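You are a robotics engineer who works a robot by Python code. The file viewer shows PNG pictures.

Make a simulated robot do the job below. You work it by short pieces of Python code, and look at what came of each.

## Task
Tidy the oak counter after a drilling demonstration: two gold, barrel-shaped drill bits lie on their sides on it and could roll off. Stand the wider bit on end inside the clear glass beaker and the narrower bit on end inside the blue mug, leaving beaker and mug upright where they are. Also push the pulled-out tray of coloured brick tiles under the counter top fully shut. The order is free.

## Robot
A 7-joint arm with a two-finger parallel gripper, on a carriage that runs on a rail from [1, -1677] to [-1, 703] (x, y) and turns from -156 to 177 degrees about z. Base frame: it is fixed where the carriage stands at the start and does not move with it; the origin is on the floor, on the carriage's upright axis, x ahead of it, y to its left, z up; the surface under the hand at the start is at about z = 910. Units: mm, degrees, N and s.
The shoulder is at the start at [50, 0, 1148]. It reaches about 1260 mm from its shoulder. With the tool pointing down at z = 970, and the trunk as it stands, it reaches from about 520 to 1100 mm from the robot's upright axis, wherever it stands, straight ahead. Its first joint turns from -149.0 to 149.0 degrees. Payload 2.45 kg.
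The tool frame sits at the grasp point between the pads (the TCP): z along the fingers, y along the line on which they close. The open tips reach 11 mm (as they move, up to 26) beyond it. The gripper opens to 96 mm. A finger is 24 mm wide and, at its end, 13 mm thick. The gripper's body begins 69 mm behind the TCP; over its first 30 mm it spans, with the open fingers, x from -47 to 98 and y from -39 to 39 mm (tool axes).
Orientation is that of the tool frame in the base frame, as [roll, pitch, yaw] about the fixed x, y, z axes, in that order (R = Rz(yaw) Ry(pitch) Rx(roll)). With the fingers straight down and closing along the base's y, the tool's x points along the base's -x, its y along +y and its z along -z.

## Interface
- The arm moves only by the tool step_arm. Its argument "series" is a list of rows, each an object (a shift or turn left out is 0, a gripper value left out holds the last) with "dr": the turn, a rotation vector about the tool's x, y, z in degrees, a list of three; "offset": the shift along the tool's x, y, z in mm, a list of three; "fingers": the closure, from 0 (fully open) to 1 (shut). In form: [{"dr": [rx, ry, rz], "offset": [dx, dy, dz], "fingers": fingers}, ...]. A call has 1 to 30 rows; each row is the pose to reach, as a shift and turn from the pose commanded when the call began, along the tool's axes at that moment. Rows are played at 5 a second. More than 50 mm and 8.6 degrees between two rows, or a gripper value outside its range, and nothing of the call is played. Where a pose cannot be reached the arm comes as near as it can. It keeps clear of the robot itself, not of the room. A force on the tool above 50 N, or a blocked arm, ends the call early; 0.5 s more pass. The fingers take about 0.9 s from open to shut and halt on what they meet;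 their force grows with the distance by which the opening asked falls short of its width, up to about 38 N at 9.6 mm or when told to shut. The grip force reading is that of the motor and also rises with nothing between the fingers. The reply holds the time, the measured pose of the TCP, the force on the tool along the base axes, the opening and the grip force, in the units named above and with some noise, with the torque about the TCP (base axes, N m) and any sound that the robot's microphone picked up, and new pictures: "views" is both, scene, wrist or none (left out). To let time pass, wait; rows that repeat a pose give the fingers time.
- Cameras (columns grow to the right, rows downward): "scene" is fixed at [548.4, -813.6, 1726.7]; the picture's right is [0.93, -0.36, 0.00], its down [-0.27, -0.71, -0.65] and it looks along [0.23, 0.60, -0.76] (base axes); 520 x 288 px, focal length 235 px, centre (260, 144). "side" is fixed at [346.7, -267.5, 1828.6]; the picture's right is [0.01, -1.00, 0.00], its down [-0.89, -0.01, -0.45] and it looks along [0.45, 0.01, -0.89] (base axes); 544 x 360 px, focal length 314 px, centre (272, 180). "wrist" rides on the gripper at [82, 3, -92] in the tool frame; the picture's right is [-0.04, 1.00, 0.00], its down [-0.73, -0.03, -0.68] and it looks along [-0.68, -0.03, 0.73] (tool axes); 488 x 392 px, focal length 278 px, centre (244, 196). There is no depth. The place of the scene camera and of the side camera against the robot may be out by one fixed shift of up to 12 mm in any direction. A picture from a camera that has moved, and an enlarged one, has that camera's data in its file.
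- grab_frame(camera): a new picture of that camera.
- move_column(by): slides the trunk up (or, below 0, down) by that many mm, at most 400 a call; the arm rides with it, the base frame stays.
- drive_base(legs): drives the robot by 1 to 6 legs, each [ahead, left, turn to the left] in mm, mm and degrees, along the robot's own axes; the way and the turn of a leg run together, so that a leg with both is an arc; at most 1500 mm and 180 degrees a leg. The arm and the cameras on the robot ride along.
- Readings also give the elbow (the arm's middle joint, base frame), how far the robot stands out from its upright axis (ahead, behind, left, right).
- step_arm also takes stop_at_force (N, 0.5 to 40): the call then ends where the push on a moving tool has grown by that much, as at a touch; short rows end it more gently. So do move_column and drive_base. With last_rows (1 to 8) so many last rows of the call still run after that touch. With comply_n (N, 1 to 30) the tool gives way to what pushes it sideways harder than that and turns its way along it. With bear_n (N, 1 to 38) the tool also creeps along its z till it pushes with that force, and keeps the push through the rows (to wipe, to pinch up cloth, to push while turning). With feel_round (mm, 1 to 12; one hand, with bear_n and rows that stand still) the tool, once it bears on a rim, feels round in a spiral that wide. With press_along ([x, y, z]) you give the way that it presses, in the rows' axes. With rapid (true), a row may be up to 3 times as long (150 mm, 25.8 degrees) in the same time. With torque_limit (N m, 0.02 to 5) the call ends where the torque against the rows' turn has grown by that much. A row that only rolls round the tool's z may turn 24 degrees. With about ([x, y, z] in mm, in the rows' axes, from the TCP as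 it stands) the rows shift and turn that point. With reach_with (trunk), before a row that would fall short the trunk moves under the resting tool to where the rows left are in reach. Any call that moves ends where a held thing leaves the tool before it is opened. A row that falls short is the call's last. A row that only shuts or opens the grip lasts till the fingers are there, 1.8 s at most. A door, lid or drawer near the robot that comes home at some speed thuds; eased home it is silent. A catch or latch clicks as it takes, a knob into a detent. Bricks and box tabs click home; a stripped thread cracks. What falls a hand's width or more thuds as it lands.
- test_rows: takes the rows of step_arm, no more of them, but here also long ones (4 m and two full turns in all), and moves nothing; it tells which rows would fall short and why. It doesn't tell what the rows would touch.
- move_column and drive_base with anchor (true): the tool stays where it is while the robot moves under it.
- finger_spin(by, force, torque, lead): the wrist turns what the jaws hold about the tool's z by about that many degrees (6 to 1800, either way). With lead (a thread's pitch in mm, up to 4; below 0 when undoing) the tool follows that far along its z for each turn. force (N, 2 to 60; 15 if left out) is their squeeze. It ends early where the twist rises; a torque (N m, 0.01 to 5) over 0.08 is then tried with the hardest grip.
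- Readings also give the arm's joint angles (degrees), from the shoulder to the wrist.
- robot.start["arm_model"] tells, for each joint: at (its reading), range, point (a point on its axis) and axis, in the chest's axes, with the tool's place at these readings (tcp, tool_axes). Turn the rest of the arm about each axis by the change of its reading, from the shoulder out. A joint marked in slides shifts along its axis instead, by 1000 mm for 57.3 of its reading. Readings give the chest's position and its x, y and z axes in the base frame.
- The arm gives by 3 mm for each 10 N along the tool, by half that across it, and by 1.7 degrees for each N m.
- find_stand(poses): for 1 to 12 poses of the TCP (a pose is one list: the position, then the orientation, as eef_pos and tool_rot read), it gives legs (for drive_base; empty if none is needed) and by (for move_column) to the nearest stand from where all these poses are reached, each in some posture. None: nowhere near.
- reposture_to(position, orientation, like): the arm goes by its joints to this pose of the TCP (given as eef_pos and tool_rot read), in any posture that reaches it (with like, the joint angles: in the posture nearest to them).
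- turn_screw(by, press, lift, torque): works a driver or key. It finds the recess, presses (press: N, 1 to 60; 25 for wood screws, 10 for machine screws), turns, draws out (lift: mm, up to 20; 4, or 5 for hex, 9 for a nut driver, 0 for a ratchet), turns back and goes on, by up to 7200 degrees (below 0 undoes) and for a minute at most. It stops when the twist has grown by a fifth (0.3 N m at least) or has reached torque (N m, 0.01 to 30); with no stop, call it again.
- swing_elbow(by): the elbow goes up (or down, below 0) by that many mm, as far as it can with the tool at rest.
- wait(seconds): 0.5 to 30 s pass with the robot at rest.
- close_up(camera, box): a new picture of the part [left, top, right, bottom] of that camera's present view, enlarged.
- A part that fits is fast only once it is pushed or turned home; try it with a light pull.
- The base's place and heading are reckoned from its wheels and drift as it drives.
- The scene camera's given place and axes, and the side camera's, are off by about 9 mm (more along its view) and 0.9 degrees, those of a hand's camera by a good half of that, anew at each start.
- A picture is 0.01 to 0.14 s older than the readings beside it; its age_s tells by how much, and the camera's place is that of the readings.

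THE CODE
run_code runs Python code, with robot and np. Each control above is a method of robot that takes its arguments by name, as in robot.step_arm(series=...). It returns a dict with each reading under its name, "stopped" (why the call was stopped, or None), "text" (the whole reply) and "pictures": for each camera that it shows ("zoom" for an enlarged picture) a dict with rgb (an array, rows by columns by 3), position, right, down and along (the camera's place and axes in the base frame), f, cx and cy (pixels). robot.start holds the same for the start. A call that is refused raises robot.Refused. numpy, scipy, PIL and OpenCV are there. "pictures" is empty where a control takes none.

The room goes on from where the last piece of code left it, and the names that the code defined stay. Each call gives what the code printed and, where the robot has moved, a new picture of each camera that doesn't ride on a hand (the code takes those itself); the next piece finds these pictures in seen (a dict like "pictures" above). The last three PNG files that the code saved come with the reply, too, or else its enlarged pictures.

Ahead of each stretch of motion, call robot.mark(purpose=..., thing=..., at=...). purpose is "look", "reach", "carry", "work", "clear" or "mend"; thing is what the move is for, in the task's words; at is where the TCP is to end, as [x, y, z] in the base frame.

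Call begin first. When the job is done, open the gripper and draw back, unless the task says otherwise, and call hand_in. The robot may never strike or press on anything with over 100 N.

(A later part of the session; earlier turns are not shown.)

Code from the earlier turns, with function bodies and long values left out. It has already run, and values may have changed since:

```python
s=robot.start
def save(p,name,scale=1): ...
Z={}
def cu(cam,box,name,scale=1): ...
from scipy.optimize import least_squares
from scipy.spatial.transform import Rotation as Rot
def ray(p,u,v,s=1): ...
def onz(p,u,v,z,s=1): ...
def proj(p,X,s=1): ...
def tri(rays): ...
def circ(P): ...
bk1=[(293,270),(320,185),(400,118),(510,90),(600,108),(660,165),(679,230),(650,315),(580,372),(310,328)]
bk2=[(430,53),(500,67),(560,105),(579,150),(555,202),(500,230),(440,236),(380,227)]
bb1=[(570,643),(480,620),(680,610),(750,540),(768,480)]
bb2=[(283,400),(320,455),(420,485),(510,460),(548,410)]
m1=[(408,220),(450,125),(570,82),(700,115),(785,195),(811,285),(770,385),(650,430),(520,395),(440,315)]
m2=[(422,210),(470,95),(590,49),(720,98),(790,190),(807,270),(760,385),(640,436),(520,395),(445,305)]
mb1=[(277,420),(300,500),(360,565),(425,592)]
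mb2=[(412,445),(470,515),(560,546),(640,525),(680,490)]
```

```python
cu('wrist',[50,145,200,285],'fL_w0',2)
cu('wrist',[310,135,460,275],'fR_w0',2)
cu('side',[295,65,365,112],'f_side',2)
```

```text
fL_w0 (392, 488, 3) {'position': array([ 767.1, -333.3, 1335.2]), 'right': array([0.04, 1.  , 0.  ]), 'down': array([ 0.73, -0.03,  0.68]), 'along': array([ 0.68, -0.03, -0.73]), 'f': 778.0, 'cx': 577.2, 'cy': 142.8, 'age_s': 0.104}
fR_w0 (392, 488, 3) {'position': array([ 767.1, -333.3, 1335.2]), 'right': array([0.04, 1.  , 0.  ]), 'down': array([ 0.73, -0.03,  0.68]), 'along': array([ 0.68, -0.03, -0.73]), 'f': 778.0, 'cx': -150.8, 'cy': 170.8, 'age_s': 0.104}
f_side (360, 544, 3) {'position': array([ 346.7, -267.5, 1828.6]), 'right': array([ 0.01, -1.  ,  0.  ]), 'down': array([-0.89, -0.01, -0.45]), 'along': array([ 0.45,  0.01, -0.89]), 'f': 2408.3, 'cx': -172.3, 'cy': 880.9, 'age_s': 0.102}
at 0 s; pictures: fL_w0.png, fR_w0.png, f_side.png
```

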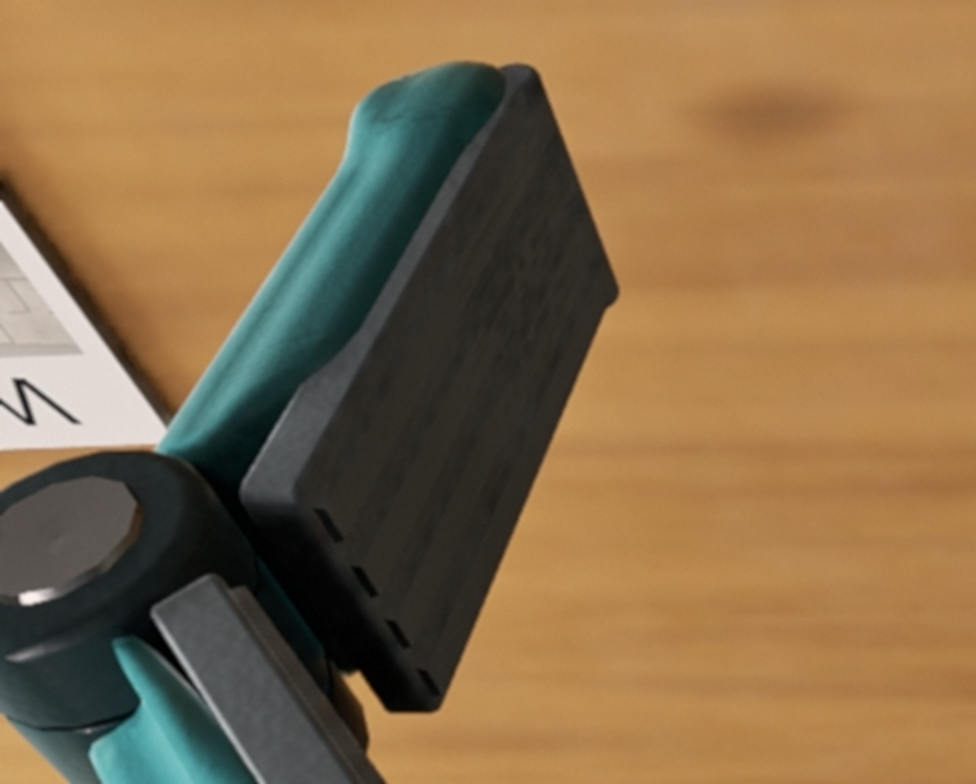

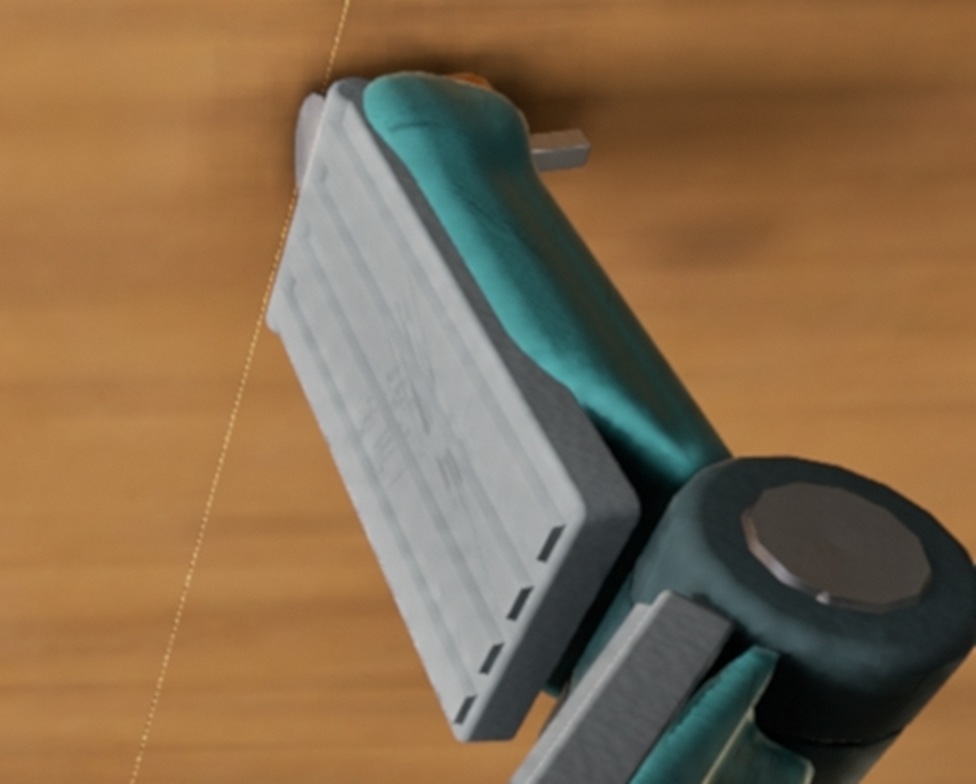

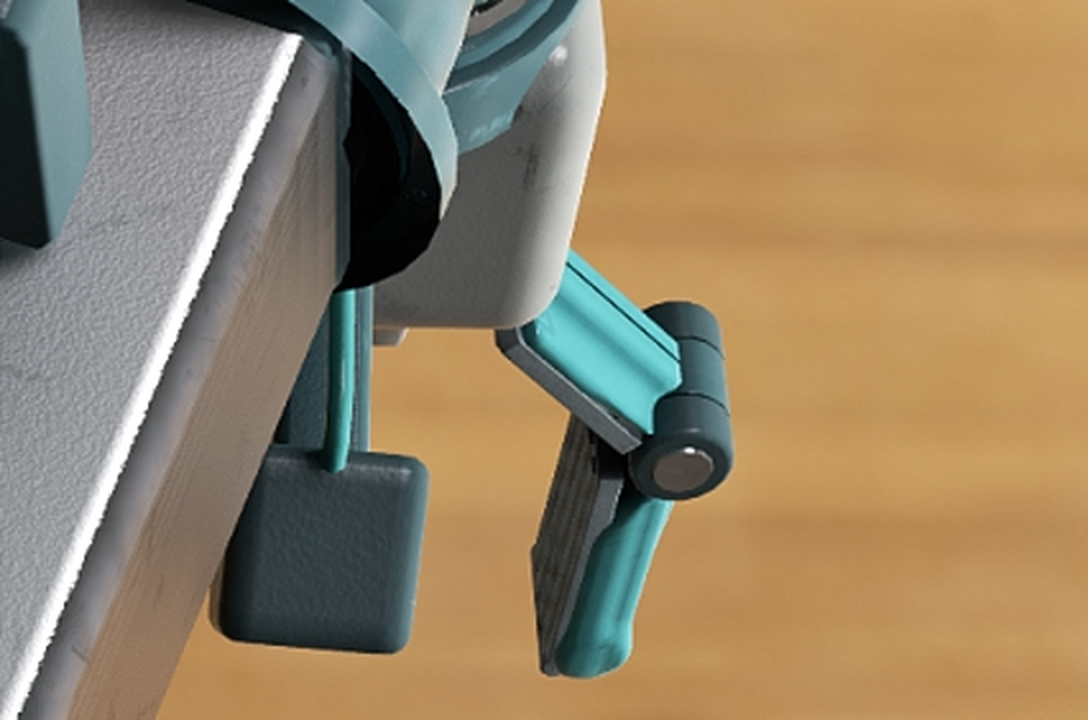

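```python
def Rtool(r): return Rot.from_euler('xyz',r['tool_rot'],degrees=True).as_matrix()
R0=Rtool(s);P0=np.array(s['eef_pos'])
CAM={}
for n,p in Z.items():
    CAM[n]='side' if abs(p['position'][2]-1828.6)<1 else 'scene' if abs(p['position'][2]-1726.7)<1 else 'wrist'
def corr(p,e,sh=np.zeros(3)):
    M=np.c_[p['right'],p['down'],p['along']]; U,_,Vt=np.linalg.svd(M); M=U@Vt
    M2=M@Rot.from_rotvec(np.radians(e[3:6])).as_matrix()
    q=dict(p); q['position']=np.array(p['position'])+M@e[:3]+sh; q['right'],q['down'],q['along']=M2.T; return q
def kind(p): return 'side' if abs(p['position'][2]-1828.6)<1 else 'scene' if abs(p['position'][2]-1726.7)<1 else 'wrist'
V=dict(side=np.zeros(6),scene=np.zeros(6),wrist=np.zeros(6),sh=np.zeros(3),
 fing=np.array([12,11,11,-27,14,60,-35.]),zt=np.array([910.]),
 bk=np.array([970,55,90,35,34.5]),mug=np.array([775,-645,95,40.5]),
 nb=np.array([835,-428,-28,17.5,30,50.]),wb=np.array([1066,-65,-84,26.5,30,48.]))
def C(n,V_=None):
    V_=V if V_ is None else V_
    p=Z[n] if isinstance(n,str) else n; k=kind(p); return corr(p,V_[k],V_['sh'] if k!='wrist' else np.zeros(3))
def bitpts(b,zt):
    a=np.array([np.cos(np.radians(b[2])),np.sin(np.radians(b[2])),0]); t=np.array([b[0],b[1],zt+b[3]]); return t,a,t+a*b[4],t+a*(b[4]+b[5])
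def e_pt(c,u,v,X,sig,s=2):
    o,d=ray(c,u,v,s); w=X-o; e=w-d*(w@d); return list(e/sig)
def e_cyl(c,u,v,t,a,r,sig,s=2):
    o,d=ray(c,u,v,s); n=np.cross(d,a);n/=np.linalg.norm(n); return [(abs((t-o)@n)-r)/sig]
def e_circ(c,u,v,cen,a,r,sig,s=2):
    o,d=ray(c,u,v,s); a=np.asarray(a,float)
    e1=np.cross(a,[0.3,0.5,0.81]);e1/=np.linalg.norm(e1);e2=np.cross(a,e1)
    th=np.linspace(0,2*np.pi,721); W=cen+r*(np.outer(np.cos(th),e1)+np.outer(np.sin(th),e2))-o
    E=W-np.outer(W@d,d); i=np.argmin((E**2).sum(1)); T=-np.sin(th[i])*e1+np.cos(th[i])*e2
    n=np.cross(d,T);n/=np.linalg.norm(n); return [E[i]@n/sig]
EXTRA=[]
def resid(V):
    r=[]; cs={}
    def c(n):
        if n not in cs: cs[n]=C(n,V)
        return cs[n]
    for k in('side','scene'): r+=list(V[k]/[5,5,8,.55,.55,.55])
    r+=list(V['wrist']/[3,3,4,.35,.35,.35]); r+=list(V['sh']/5); zt=V['zt'][0]; r.append((zt-910)/4)
    w,z1,w2,z2,xk,yk,zk=V['fing']; r+=[(w-12)/.4,(z1-11)/.5]
    T=lambda x,y,z:P0+R0@np.array([x,y,z])
    # wrist pose in picture data has own noise: use nominal relation
    for n,u,v,X in [('fL_w0',535,65,(w,-48,z1)),('fL_w0',622,298,(-w,-48,z1)),('fL_w0',296,500,(w2,-48,z2)),('fL_w0',438,712,(-w2,-48,z2)),
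        ('fR_w0',332,80,(w,48,z1)),('fR_w0',265,326,(-w,48,z1)),('fR_w0',584,512,(w2,48,z2)),('fR_w0',458,743,(-w2,48,z2)),
        ('fL_w0',60,537,(xk,-yk,zk)),('fR_w0',836,543,(xk,yk,zk))]: r+=e_pt(c(n),u,v,T(*X),.4)
    for n,u,v,X in [('f_side',541,673,(w,-48,z1)),('f_side',531,550,(-w,-48,z1)),('f_side',683,470,(xk,-yk,zk)),
        ('bk_scene',604,345,(w,48,z1)),('bk_scene',745,310,(-w,48,z1)),('bk_scene',624,110,(w2,48,z2)),('bk_scene',591,50,(xk,yk,zk)),('wb_scene',322,148,(xk,-yk,zk))]: r+=e_pt(c(n),u,v,T(*X),.7)
    up=np.array([0,0,1.])
    b=V['bk']
    for n,L in(('bk_side',bk1),('bk_scene',bk2)):
        for u,v in L: r+=e_circ(c(n),u,v,np.array([b[0],b[1],zt+b[2]]),up,b[3],.7)
    for n,L in(('bk_side',bb1),('bk_scene',bb2)):
        for u,v in L: r+=e_circ(c(n),u,v,np.array([b[0],b[1],zt+3]),up,b[4],1.2)
    b=V['mug']
    for n,L in(('mug_side',m1),('mug_scene',m2)):
        for u,v in L: r+=e_circ(c(n),u,v,np.array([b[0],b[1],zt+b[2]]),up,b[3],.7)
    for n,u,v in [('mug_side',350,270),('mug_side',680,473),('mug_scene',715,455)]: r+=e_cyl(c(n),u,v,np.array([b[0],b[1],zt]),up,b[3],1.5)
    t,a,m,e=bitpts(V['nb'],zt); R_=V['nb'][3]
    for n,u,v in[('nb_side',410,589),('nb_scene',237,261),('nb_w0',593,113)]: r+=e_pt(c(n),u,v,t,.6)
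    for n,u,v in[('nb_side',500,207),('nb_side',405,380),('nb_side',690,302),('nb_side',595,478),('nb_scene',450,177),('nb_scene',700,207),('nb_scene',425,392),('nb_scene',690,424),('nb_w0',395,310),('nb_w0',330,600),('nb_w0',652,430),('nb_w0',575,690)]: r+=e_cyl(c(n),u,v,t,a,R_,.5)
    for n,u,v in[('nb_side',570,155),('nb_side',650,182),('nb_side',700,232),('nb_scene',743,290),('nb_scene',735,370),('nb_w0',350,695),('nb_w0',430,734),('nb_w0',510,749)]: r+=e_circ(c(n),u,v,e,a,R_,.5)
    r+=e_pt(c('nb_w0'),528,349,m+up*4,.8)+e_pt(c('nb_side'),490,438,m+up*4,.8)
    t,a,m,e=bitpts(V['wb'],zt); R_=V['wb'][3]
    r+=e_pt(c('wb_side'),171,397,t,.6)+e_pt(c('fR_w0'),586,147,t,.8)+e_pt(c('wb_scene'),555,329,e,.7)
    for n,u,v in[('wb_side',350,221),('wb_side',560,205),('wb_side',380,540),('wb_side',590,521),('wb_scene',590,165)]: r+=e_cyl(c(n),u,v,t,a,R_,.5)
    for n,u,v in[('wb_side',621,340),('wb_scene',668,265),('wb_scene',600,385),('wb_scene',490,436)]: r+=e_circ(c(n),u,v,e,a,R_,.6)
    r+=e_circ(c('wb_side'),331,380,m,a,R_-2,.8)
    for f in EXTRA: r+=f(V,c)
    return np.array(r)
def solve():
    global V
    ks=list(V); sz=[len(V[k]) for k in ks]
    un=lambda x:dict(zip(ks,np.split(x,np.cumsum(sz)[:-1])))
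    o=least_squares(lambda x:resid(un(x)),np.concatenate([V[k] for k in ks]).astype(float),loss='soft_l1',f_scale=2,diff_step=None,x_scale=1.0,max_nfev=40)
    V=un(o.x); sd=un(np.sqrt(np.diag(np.linalg.pinv(o.jac.T@o.jac))))
    for k in ks: print(k,V[k],'+-',sd[k])
    print('rms',np.sqrt((o.fun**2).mean()),'max',np.abs(o.fun).max(),np.argmax(np.abs(o.fun)),len(o.fun))
solve()
print(R0.T@(Z['w0']['position']-P0))
```

```text
side [-0.78  0.58 10.22 -0.14 -0.53 -0.21] +- [3.67 3.49 5.48 0.22 0.21 0.16]
scene [ 2.62 -2.21  6.44 -0.81  0.05 -0.2 ] +- [3.56 3.43 5.38 0.16 0.22 0.18]
wrist [-0.62 -0.23  7.15  0.49  0.01 -0.05] +- [0.51 0.61 0.59 0.21 0.21 0.12]
sh [ 5.02  2.96 -3.91] +- [3.87 3.57 4.12]
fing [ 12.17  10.85  11.37 -31.85  11.91  60.94 -34.51] +- [0.2  0.5  0.33 0.64 0.65 0.58 0.79]
zt [907.06] +- [2.99]
bk [968.82  47.95  81.07  34.71  33.92] +- [2.34 3.42 1.2  0.35 0.78]
mug [ 778.51 -639.88   95.25   39.4 ] +- [1.43 2.17 1.35 0.33]
nb [ 835.88 -427.72  -28.22   17.25   29.08   49.16] +- [1.3  1.04 0.35 0.19 0.77 0.76]
wb [1061.79  -70.9   -83.08   27.38   29.82   48.79] +- [2.67 2.75 0.59 0.3  1.04 1.07]
rms 0.5524072622045174 max 1.7881316031749557 14 183
[ 82.86   3.56 -94.15]
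at 0 s; pictures: none, as the robot has not moved
```

```python
cu('scene',[240,10,350,125],'hand_scene',2.5)
cu('scene',[255,55,330,100],'hand_scene2',2.5)
cu('side',[265,0,365,110],'hand_side',2)
```

```text
hand_scene (288, 520, 3) {'position': array([ 548.4, -813.6, 1726.7]), 'right': array([ 0.93, -0.36,  0.  ]), 'down': array([-0.27, -0.71, -0.65]), 'along': array([ 0.23,  0.6 , -0.76]), 'f': 587.7, 'cx': 172.3, 'cy': 335.6, 'age_s': 0.101}
hand_scene2 (288, 520, 3) {'position': array([ 548.4, -813.6, 1726.7]), 'right': array([ 0.93, -0.36,  0.  ]), 'down': array([-0.27, -0.71, -0.65]), 'along': array([ 0.23,  0.6 , -0.76]), 'f': 1501.9, 'cx': 52.0, 'cy': 569.6, 'age_s': 0.101}
hand_side (360, 544, 3) {'position': array([ 346.7, -267.5, 1828.6]), 'right': array([ 0.01, -1.  ,  0.  ]), 'down': array([-0.89, -0.01, -0.45]), 'along': array([ 0.45,  0.01, -0.89]), 'f': 1029.0, 'cx': 131.3, 'cy': 589.1, 'age_s': 0.102}
at 0 s; pictures: hand_scene.png, hand_scene2.png, hand_side.png
```

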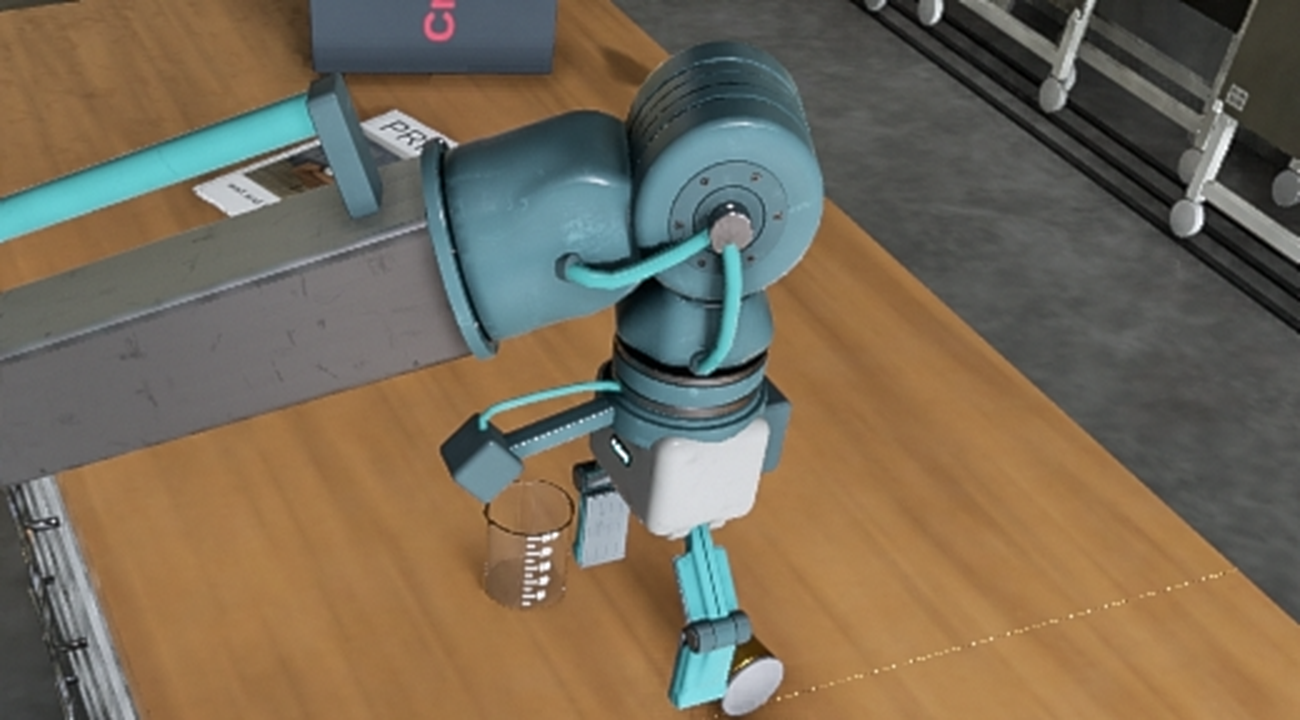

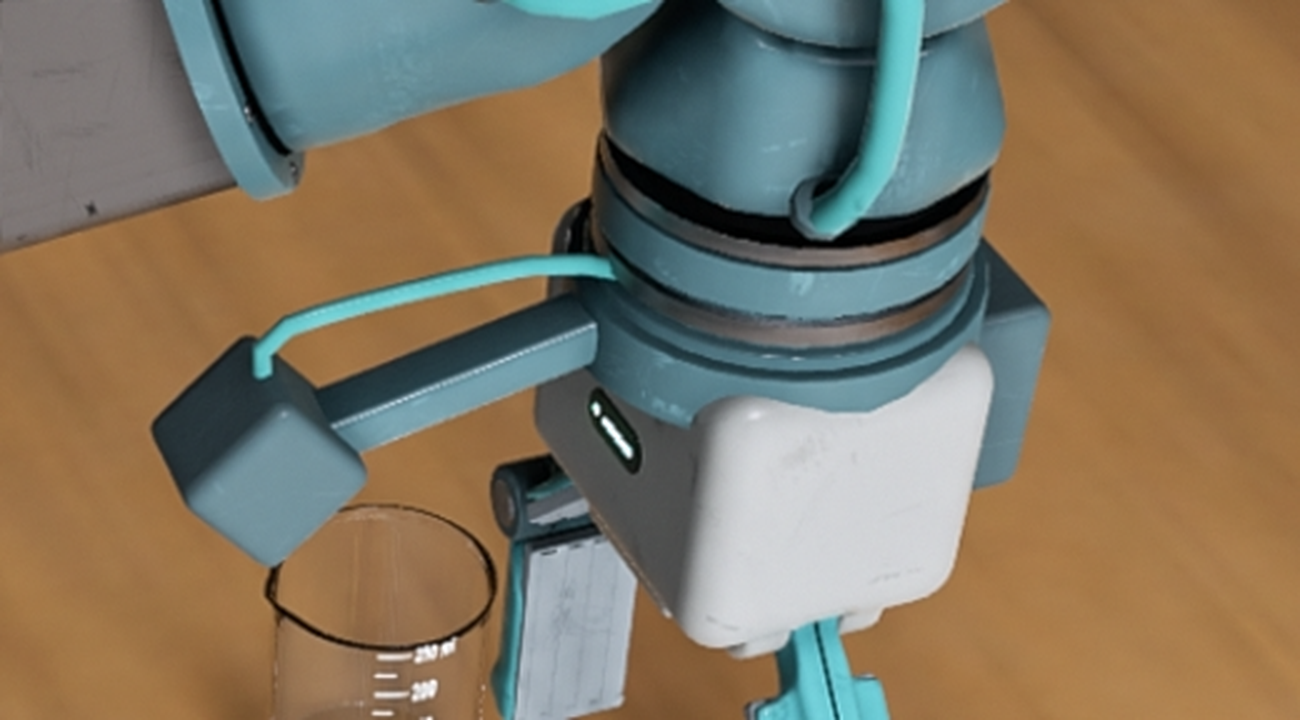

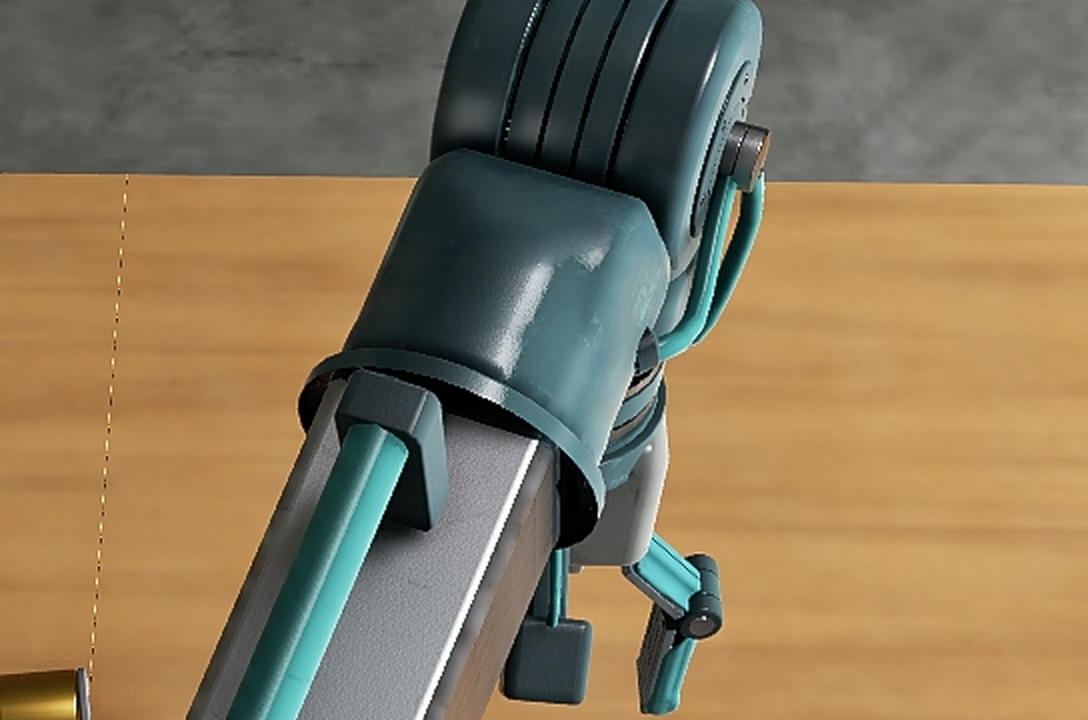

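```python
cu('side',[380,225,520,325],'tr_side_R',2)
cu('side',[0,220,200,300],'tr_side_L',2.5)
cu('scene',[170,120,250,190],'tr_scene_L',2.5)
```

```text
tr_side_R (360, 544, 3) {'position': array([ 346.7, -267.5, 1828.6]), 'right': array([ 0.01, -1.  ,  0.  ]), 'down': array([-0.89, -0.01, -0.45]), 'along': array([ 0.45,  0.01, -0.89]), 'f': 1131.9, 'cx': -368.8, 'cy': -162.0, 'age_s': 0.102}
tr_side_L (360, 544, 3) {'position': array([ 346.7, -267.5, 1828.6]), 'right': array([ 0.01, -1.  ,  0.  ]), 'down': array([-0.89, -0.01, -0.45]), 'along': array([ 0.45,  0.01, -0.89]), 'f': 855.2, 'cx': 739.8, 'cy': -37.6, 'age_s': 0.102}
tr_scene_L (288, 520, 3) {'position': array([ 548.4, -813.6, 1726.7]), 'right': array([ 0.93, -0.36,  0.  ]), 'down': array([-0.27, -0.71, -0.65]), 'along': array([ 0.23,  0.6 , -0.76]), 'f': 965.5, 'cx': 465.7, 'cy': 98.7, 'age_s': 0.101}
at 0 s; pictures: tr_side_R.png, tr_side_L.png, tr_scene_L.png
```

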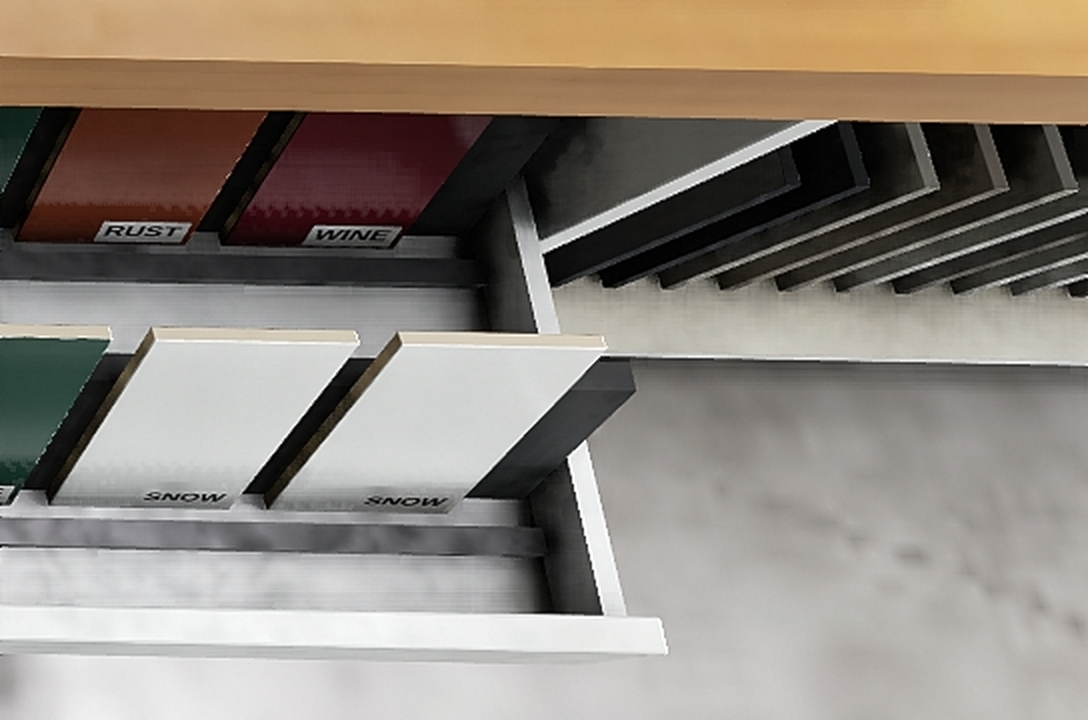

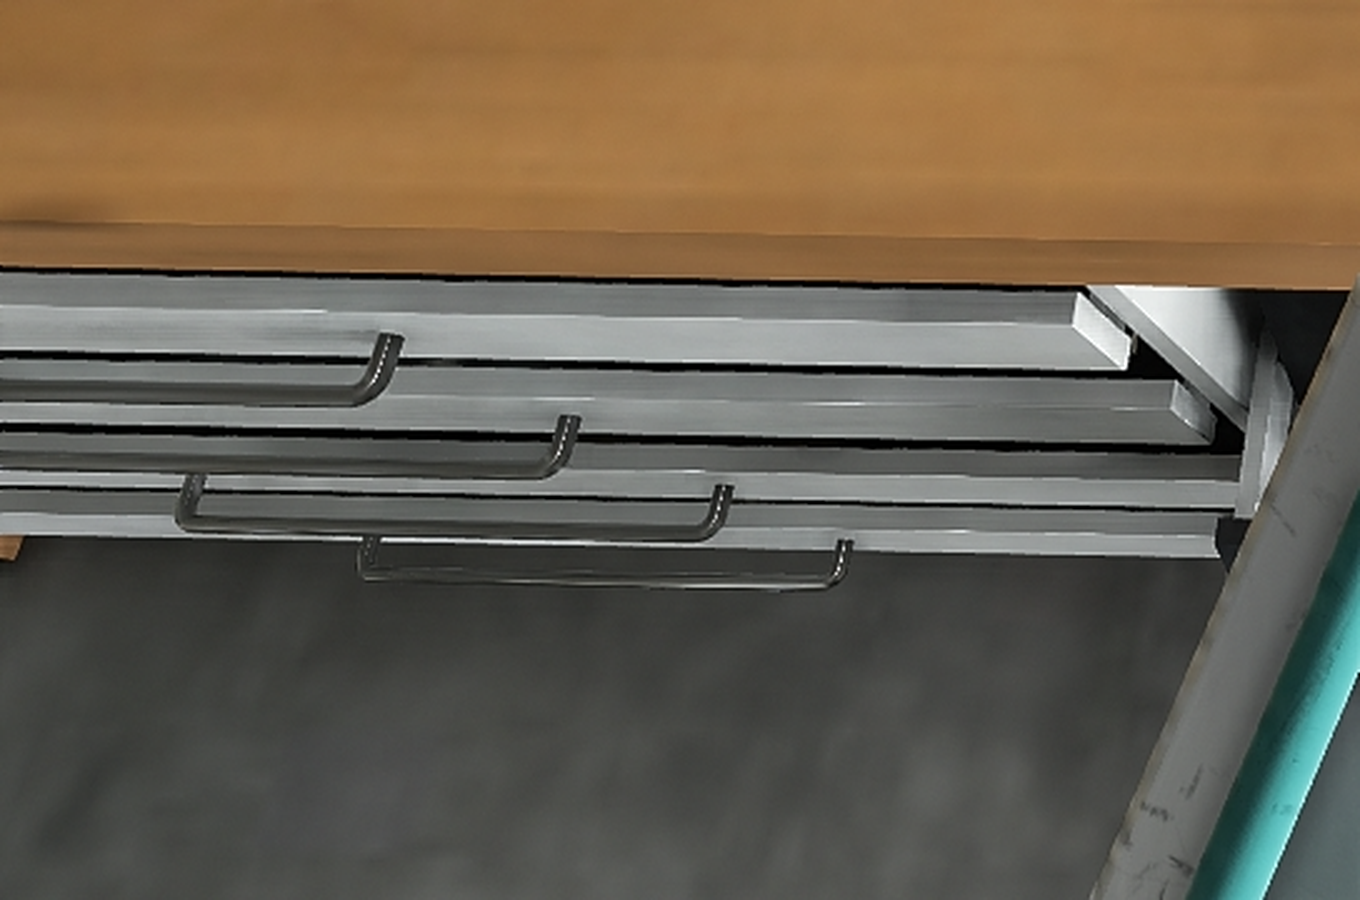

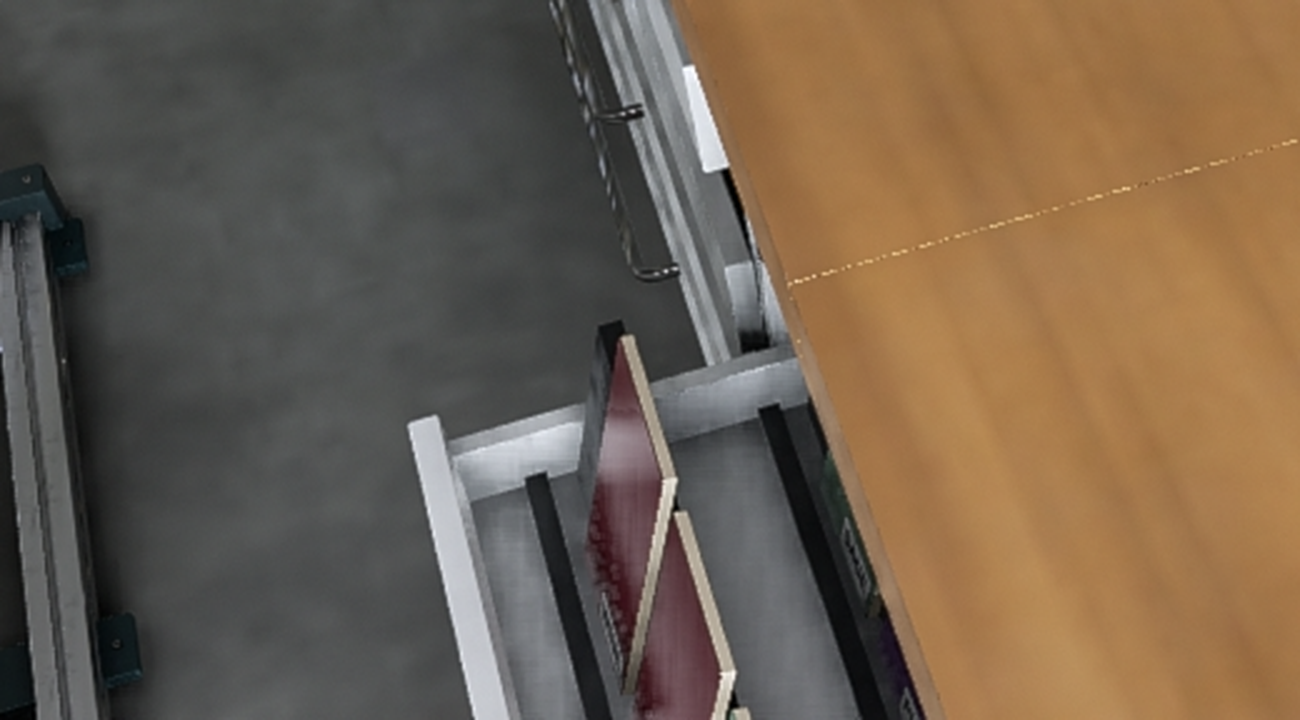

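```python
cu('side',[255,295,380,335],'h_side',2)
cu('scene',[175,205,235,288],'h_scene',2.5)
print('handle left foot',tri([ray(C('c'),128,275),ray(C('f'),372,327,2)]))
print('handle left corner',tri([ray(C('c'),131,290),ray(C('f'),356,332,2)]))
zt=V['zt'][0]
print('counter edge',onz(C('tr_side_R'),0,56,zt,2),onz(C('tr_side_R'),1088,76,zt,2),onz(C('tr_side_L'),0,221,zt,2.5),onz(C('tr_scene_L'),790,285,zt,2.5))
print('tile top corner 2/3',tri([ray(C('c'),100,194),ray(C('tr_scene_L'),730,672,2.5)]))
def onplane(p,u,v,X,n,s=1):
    o,d=ray(p,u,v,s); n=np.array(n,float); return o+d*((np.array(X)-o)@n)/(d@n)
tl=lambda X:R0.T@(X-P0)
c=C('hand_scene2')
for nm,u,v in[('box top corner',1050,308),('box bottom corner',1015,482),('box far top',985,240)]: print(nm,tl(onplane(c,u,v,P0+R0@[-47,0,0],[1,0,0],2.5)))
for nm,u,v in[('body',695,405),('body',990,350),('body',680,645),('body',950,590)]: print(nm,tl(onplane(c,u,v,P0+R0@[0,-38,0],[0,1,0],2.5)))
for nm,u,v in[('ring',594,195),('ring',988,200),('neck',603,100),('neck',1005,130),('flange',985,300)]: print(nm,e_cyl(c,u,v,P0,np.array([0,0,1.]),0,1,2.5))
Wc=P0+R0@[0,0,-216.6]; fa=np.array([0.8673,-0.3659,0.3376]); ax6=np.array([-0.3887,-0.9214,0])
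c=C('hand_scene')
for nm,u,v,a in[('wr',822,180,ax6),('wr',628,130,ax6),('fa',520,123,fa),('fa',540,325,fa),('collar',435,140,fa),('collar',487,358,fa),('boom',200,228,fa),('boom',200,434,fa)]: print(nm,e_cyl(c,u,v,Wc,a,0,1,2.5))
for u,v in[(728,215),(732,232)]: X,e=tri([ray(c,u,v,2.5),(Wc,ax6)]);print('halfwidth',(X-Wc)@ax6,e)
X,e=tri([ray(c,455,250,2.5),(Wc,fa)]);print('collar at',(X-Wc)@fa,e)
# shank roll
def roll(n,pts,b):
    t,a,m,e=bitpts(V[b],zt); c=C(n); lat=np.cross([0,0,1],a); out=[]
    for u,v in pts:
        o,d=ray(c,u,v,2); nn=np.cross(d,a);nn/=np.linalg.norm(nn); out.append((o-t)@nn)
    print(n,'offsets',np.array(out),'view angle (towards left of axis)',np.degrees(np.arctan2(-d@lat,-d[2])),'n.lat',nn@lat)
roll('wb_side',[(250,356),(252,392),(254,424)],'wb')
roll('nb_scene',[(330,235),(327,278),(324,307)],'nb')
```

```text
h_side (360, 544, 3) {'position': array([ 346.7, -267.5, 1828.6]), 'right': array([ 0.01, -1.  ,  0.  ]), 'down': array([-0.89, -0.01, -0.45]), 'along': array([ 0.45,  0.01, -0.89]), 'f': 1368.4, 'cx': 74.0, 'cy': -407.5, 'age_s': 0.102}
h_scene (288, 520, 3) {'position': array([ 548.4, -813.6, 1726.7]), 'right': array([ 0.93, -0.36,  0.  ]), 'down': array([-0.27, -0.71, -0.65]), 'along': array([ 0.23,  0.6 , -0.76]), 'f': 814.3, 'cx': 450.8, 'cy': -211.7, 'age_s': 0.101}
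handle left foot (array([ 436.06, -248.67,  518.41]), [2.6, 2.6])
handle left corner (array([ 410.78, -254.29,  529.12]), [1.4, 1.4])
counter edge [ 640.89 -555.99  907.06] [ 641.46 -999.94  907.06] [638.12 572.22 907.06] [ 639.82 -143.77  907.06]
tile top corner 2/3 (array([ 570.83, -192.21,  696.02]), [1.0, 1.0])
box top corner [ -46.8   -14.8  -112.23]
box bottom corner [-46.86 -15.87 -77.76]
box far top [ -46.8     7.26 -111.75]
body [  32.79  -37.78 -127.94]
body [ -19.92  -37.78 -125.31]
body [ 29.12 -37.86 -79.91]
body [-22.08 -37.87 -77.26]
ring [np.float64(29.40019630056675)]
ring [np.float64(33.41178994958935)]
neck [np.float64(29.638213827900582)]
neck [np.float64(33.84992317351625)]
flange [np.float64(36.13602769620495)]
wr [np.float64(34.50764006890097)]
wr [np.float64(30.35198130738378)]
fa [np.float64(34.34831278759671)]
fa [np.float64(37.325860630688865)]
collar [np.float64(38.19543769053428)]
collar [np.float64(43.67056570022614)]
boom [np.float64(35.356077315531536)]
boom [np.float64(40.58717171215486)]
halfwidth 38.91039258319386 [0.6, 0.6]
halfwidth 50.96840639707856 [0.8, 0.8]
collar at -102.71439125601508 [0.7, 0.7]
wb_side offsets [-5.96  0.22  5.73] view angle (towards left of axis) -39.13297284355039 n.lat -0.775683334312485
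nb_scene offsets [-5.94  0.97  5.64] view angle (towards left of axis) -29.96387786537114 n.lat -0.8663404567461768
at 0 s; pictures: h_side.png, h_scene.png
```

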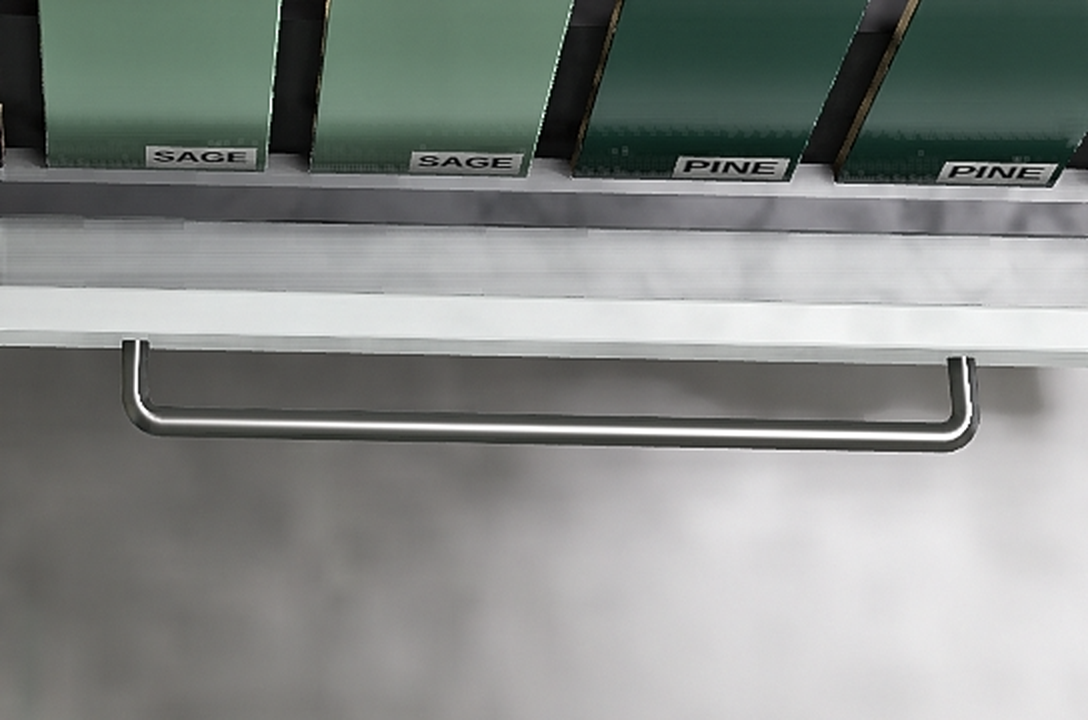

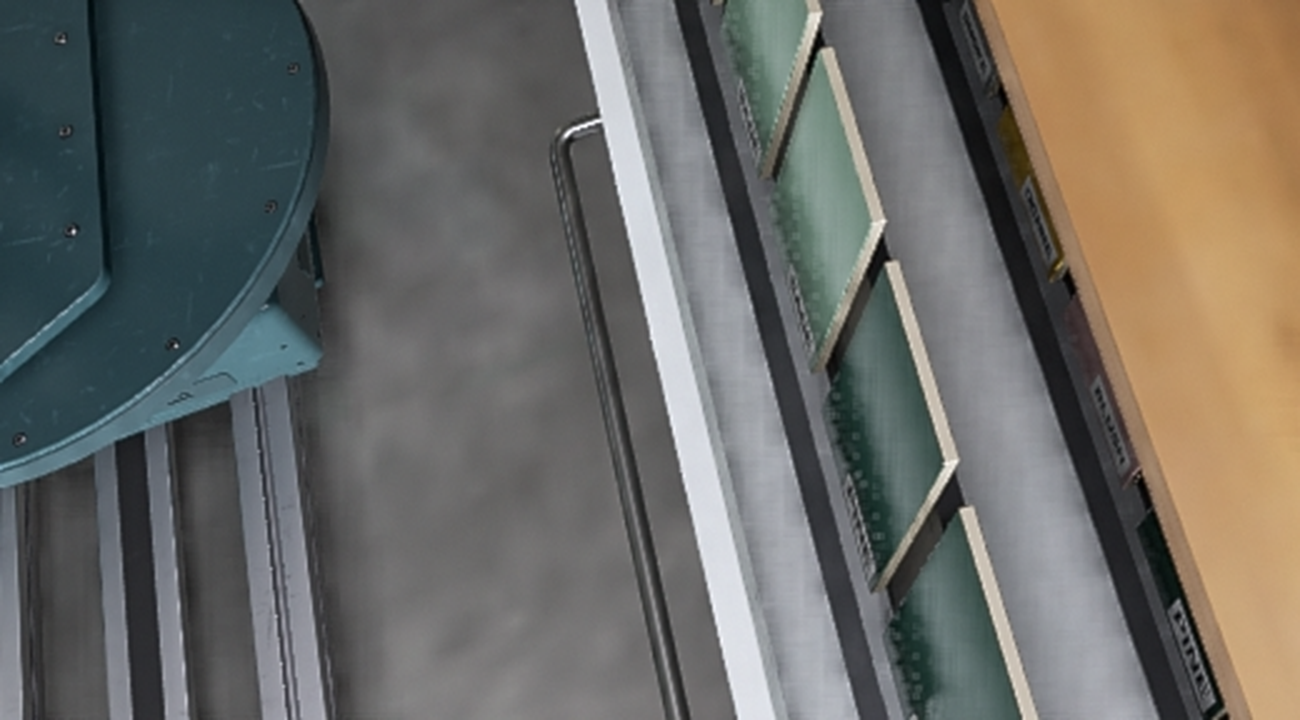

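```python
from scipy.spatial.transform import Slerp
from scipy.interpolate import CubicSpline
AM=s['arm_model']; UP=np.array([0,0,1.])
def rv(a,deg): a=np.array(a,float); return Rot.from_rotvec(a/np.linalg.norm(a)*np.radians(deg)).as_matrix()
def fk(q,chest):
    p=np.array(AM['tcp'],float);R=np.array(AM['tool_axes'],float).T
    for i in range(6,-1,-1):
        d=q[i]-AM['at'][i];a=np.array(AM['axis'][i]);o=np.array(AM['point'][i])
        if AM['slides'][i]: p=p+a*d*1000/57.3
        else: M=rv(a,d);p=o+M@(p-o);R=M@R
    return p+chest,R
def ik(P,R,chest,q0):
    ex=lambda x:[x[0],x[1],x[2],x[2],x[3],x[4],x[5]]
    def f(x):
        p,M=fk(ex(x),chest); return np.r_[(p-P)/5,np.degrees(Rot.from_matrix(M@R.T).as_rotvec())]
    o=least_squares(f,np.array(q0,float)[[0,1,2,4,5,6]]); return np.array(ex(o.x))
def graspR(head,alpha,roll=0):
    a=np.array([np.cos(np.radians(head)),np.sin(np.radians(head)),0]);al=np.radians(alpha)
    z=a*np.cos(al)-UP*np.sin(al);x=a*np.sin(al)+UP*np.cos(al)
    return rv(a,roll)@np.c_[x,np.cross(z,x),z]
def boxp(x,y,z,n=9): return np.array([[a,b,c] for a in np.linspace(*x,n) for b in np.linspace(*y,n) for c in np.linspace(*z,n)])
def cylp(r,z0,z1): return np.array([[r*np.cos(t),r*np.sin(t),z] for t in np.linspace(0,6.28,36) for z in np.linspace(z0,z1,10)])
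HAND=np.vstack([boxp((-30,30),(-39,39),(-131,-72)),boxp((-47,-30),(-17,17),(-114,-76),5),cylp(37,-135,-122),cylp(34,-217,-135),boxp((70,104),(-13,16),(-110,-76),4)])
def dcyl(X,c,r,top):
    h=np.maximum(np.linalg.norm(X[:,:2]-c,axis=1)-r,0);v=np.maximum(X[:,2]-top,0);return np.hypot(h,v).min()
def clear(P,R,chest):
    X=P+HAND@R.T; W=P+R@[0,0,-216.6]; S=chest+[50,0,0]; L=W+np.outer(np.linspace(0,1,100),S-W); zt=V['zt'][0]
    o={}
    for k,rr in(('bk',36),('mug',41)):
        b=V[k];o[k]=(round(dcyl(X,b[:2],rr,zt+b[2]+2)),round(dcyl(L,b[:2],rr,zt+b[2]+2)-52))
    o['table']=round(X[:,2].min()-zt);return o
last=s; cmdP=np.array(s['eef_pos'],float); cmdR=Rtool(s)
def rows_of(poses):
    out=[]
    for P,R,f in poses:
        d={'offset':[float(x) for x in cmdR.T@(P-cmdP)],'dr':[float(x) for x in np.degrees(Rot.from_matrix(cmdR.T@R).as_rotvec())]}
        if f is not None: d['fingers']=float(f)
        out.append(d)
    return out
def show(r): print({k:r.get(k) for k in('stopped','time','eef_pos','tool_rot','wrist_force','ft_torque','gripper_width','grip_force','joint angles','chest position')})
def play(poses,**kw):
    global last,cmdP,cmdR
    r=robot.step_arm(series=rows_of(poses),**kw); last=r
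    if r['stopped'] or np.linalg.norm(np.array(r['eef_pos'])-poses[-1][0])>4: cmdP=np.array(r['eef_pos'],float);cmdR=Rtool(r);print(r['text'])
    else: cmdP,cmdR=np.array(poses[-1][0],float),poses[-1][1];show(r)
    return r
def ease(n,a=.3):
    t=np.linspace(0,1,1001);v=np.minimum(1,np.minimum(t,1-t)/a);v=np.sin(v*np.pi/2);c=np.cumsum(v);c/=c[-1];return np.interp(np.arange(1,n+1)/n,t,c)
def bez(pts,u):
    pts=[np.array(p,float) for p in pts]
    while len(pts)>1: pts=[a*(1-u)+b*u for a,b in zip(pts,pts[1:])]
    return pts[0]
def path(ctrl,R1,n,f=None,P_=None,R_=None,r0=0,r1=1,a=.3):
    P_=cmdP if P_ is None else P_;R_=cmdR if R_ is None else R_
    sl=Slerp([0,1],Rot.from_matrix([R_,R1])); out=[]
    for u in ease(n,a):
        w=np.clip((u-r0)/(r1-r0),0,1)
        out.append((bez([P_]+list(ctrl),u),sl(w).as_matrix(),None if f is None else f[0]+(f[1]-f[0])*min(1,u*1.3)))
    return out
def check(poses,chest=None,q=None,every=2,P_=None,R_=None):
    chest=np.array(last['chest position']) if chest is None else np.array(chest,float);q=last['joint angles'] if q is None else q
    pp,pr=(cmdP if P_ is None else P_),(cmdR if R_ is None else R_);ms=ma=0
    for i,(P,R,f) in enumerate(poses):
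        q=ik(P,R,chest,q);ms=max(ms,np.linalg.norm(P-pp));ma=max(ma,np.degrees(Rot.from_matrix(pr.T@R).magnitude()));pp,pr=P,R
        if i%every==0 or i==len(poses)-1: print(i,P.round(0),q.round(0),clear(P,R,chest))
    print('max step',round(ms,1),round(ma,1));return q
t,a,m,e=bitpts(V['wb'],zt)
for al,ro,yw in[(30,0,0),(30,-5,-2),(32,-5,-2),(32,-6,-3),(35,-5,-2)]:
    R=graspR(V['wb'][2]+yw,al,ro);P=t+a*5-R[:,2]*9
    print(al,ro,yw,P,R[:,0],clear(P,R,np.array(s['chest position'])))
Rg=graspR(V['wb'][2]-2,32,-5);Pg=t+a*5-Rg[:,2]*9
Ppre=Pg-Rg[:,2]*35+np.array([6,0,40])
pl=path([[950,-220,1230],Ppre+[0,10,130],Ppre],Rg,20,f=(0,.62),r1=.97)
check(pl)
print(robot.test_rows(series=rows_of(pl))['text'])
```

```text
30 0 0 [1061.45  -68.13  938.93] [ 0.06 -0.5   0.87] {'bk': (3, 17), 'mug': (603, 633), 'table': 29}
30 -5 -2 [1062.11  -68.06  938.92] [ 0.12 -0.49  0.86] {'bk': (11, 18), 'mug': (610, 633), 'table': 28}
32 -5 -2 [1062.15  -68.22  939.18] [ 0.12 -0.52  0.84] {'bk': (12, 23), 'mug': (606, 631), 'table': 31}
32 -6 -3 [1062.36  -68.21  939.18] [ 0.12 -0.52  0.84] {'bk': (15, 23), 'mug': (608, 631), 'table': 31}
35 -5 -2 [1062.2   -68.48  939.58] [ 0.12 -0.57  0.82] {'bk': (13, 30), 'mug': (600, 627), 'table': 36}
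0 [ 852. -334. 1241.] [  22.  110.   13.   13.   -0. -110.  -23.] {'bk': (452, 504), 'mug': (385, 465), 'table': 405}
2 [ 872. -310. 1237.] [  20.  109.   14.   14.   -5. -111.  -28.] {'bk': (423, 477), 'mug': (403, 479), 'table': 398}
4 [ 905. -267. 1226.] [  15.  108.   14.   14.  -12. -112.  -35.] {'bk': (372, 427), 'mug': (439, 507), 'table': 380}
6 [ 944. -215. 1207.] [   9.  105.   15.   15.  -20. -113.  -44.] {'bk': (312, 368), 'mug': (475, 541), 'table': 351}
8 [ 980. -164. 1180.] [   4.  103.   16.   16.  -29. -112.  -54.] {'bk': (254, 309), 'mug': (516, 574), 'table': 315}
10 [1012. -117. 1146.] [  -0.  100.   16.   16.  -36. -110.  -63.] {'bk': (199, 254), 'mug': (560, 605), 'table': 271}
12 [1038.  -78. 1108.] [  -4.   96.   16.   16.  -44. -107.  -72.] {'bk': (148, 204), 'mug': (598, 630), 'table': 221}
14 [1057.  -51. 1065.] [  -6.   93.   16.   16.  -51. -102.  -81.] {'bk': (98, 154), 'mug': (627, 647), 'table': 169}
16 [1065.  -39. 1025.] [ -8.  90.  16.  16. -56. -97. -89.] {'bk': (56, 109), 'mug': (643, 655), 'table': 120}
18 [1067.  -38. 1001.] [ -8.  88.  16.  16. -58. -94. -91.] {'bk': (33, 85), 'mug': (644, 655), 'table': 93}
19 [1067.  -39.  998.] [ -8.  88.  16.  16. -58. -94. -91.] {'bk': (31, 82), 'mug': (644, 654), 'table': 90}
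max step 34.3 7.2
every row is in reach
at 0 s; pictures: scene, side
```

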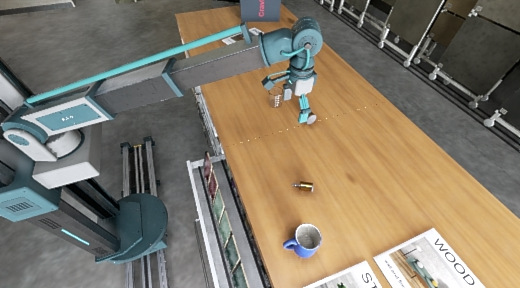

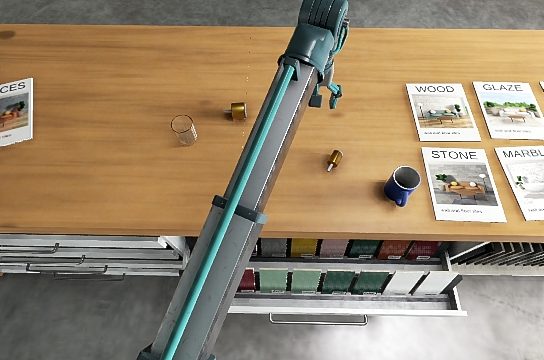

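```python
robot.mark(purpose='reach',thing='wider drill bit',at=[float(x) for x in Pg])
r=play(pl)
RD={}
def gw(name,scale=2):
    r=robot.grab_frame(camera='wrist');p=r['pictures']['wrist'];Z[name]=p;RD[name]=last;save(p,name+'.png',scale);return p
def cu(cam,box,name,scale=2):
    r=robot.close_up(camera=cam,box=[int(round(b)) for b in box]); p=r['pictures']['zoom']; Z[name]=p;RD[name]=last; save(p,name+'.png',scale);return p
def cuat(cam,X,half,name,scale=2):
    u,v=proj(C({'side':'sd0','scene':'s0'}[cam]),X);asp={'side':544/360,'scene':520/288}[cam]
    return cu(cam,[u-half*asp,v-half,u+half*asp,v+half],name,scale)
gw('w1')
cuat('side',[1020,-20,970],55,'sd1');cuat('scene',[1020,-20,970],42,'s1')
```

```text
{'stopped': None, 'time': 4.7, 'eef_pos': [1067.0, -40.4, 1000.0], 'tool_rot': [170.6, -57.6, -77.3], 'wrist_force': [0.9, -0.1, 0.4], 'ft_torque': [0.02, -0.03, 0.0], 'gripper_width': 37.2, 'grip_force': 0.1, 'joint angles': [-8.1, 88.1, 16.1, 16.1, -57.8, -94.5, -90.8], 'chest position': [-1.0, -0.3, 1147.6]}
at 5 s; pictures: scene, side, w1.png, sd1.png, s1.png
```

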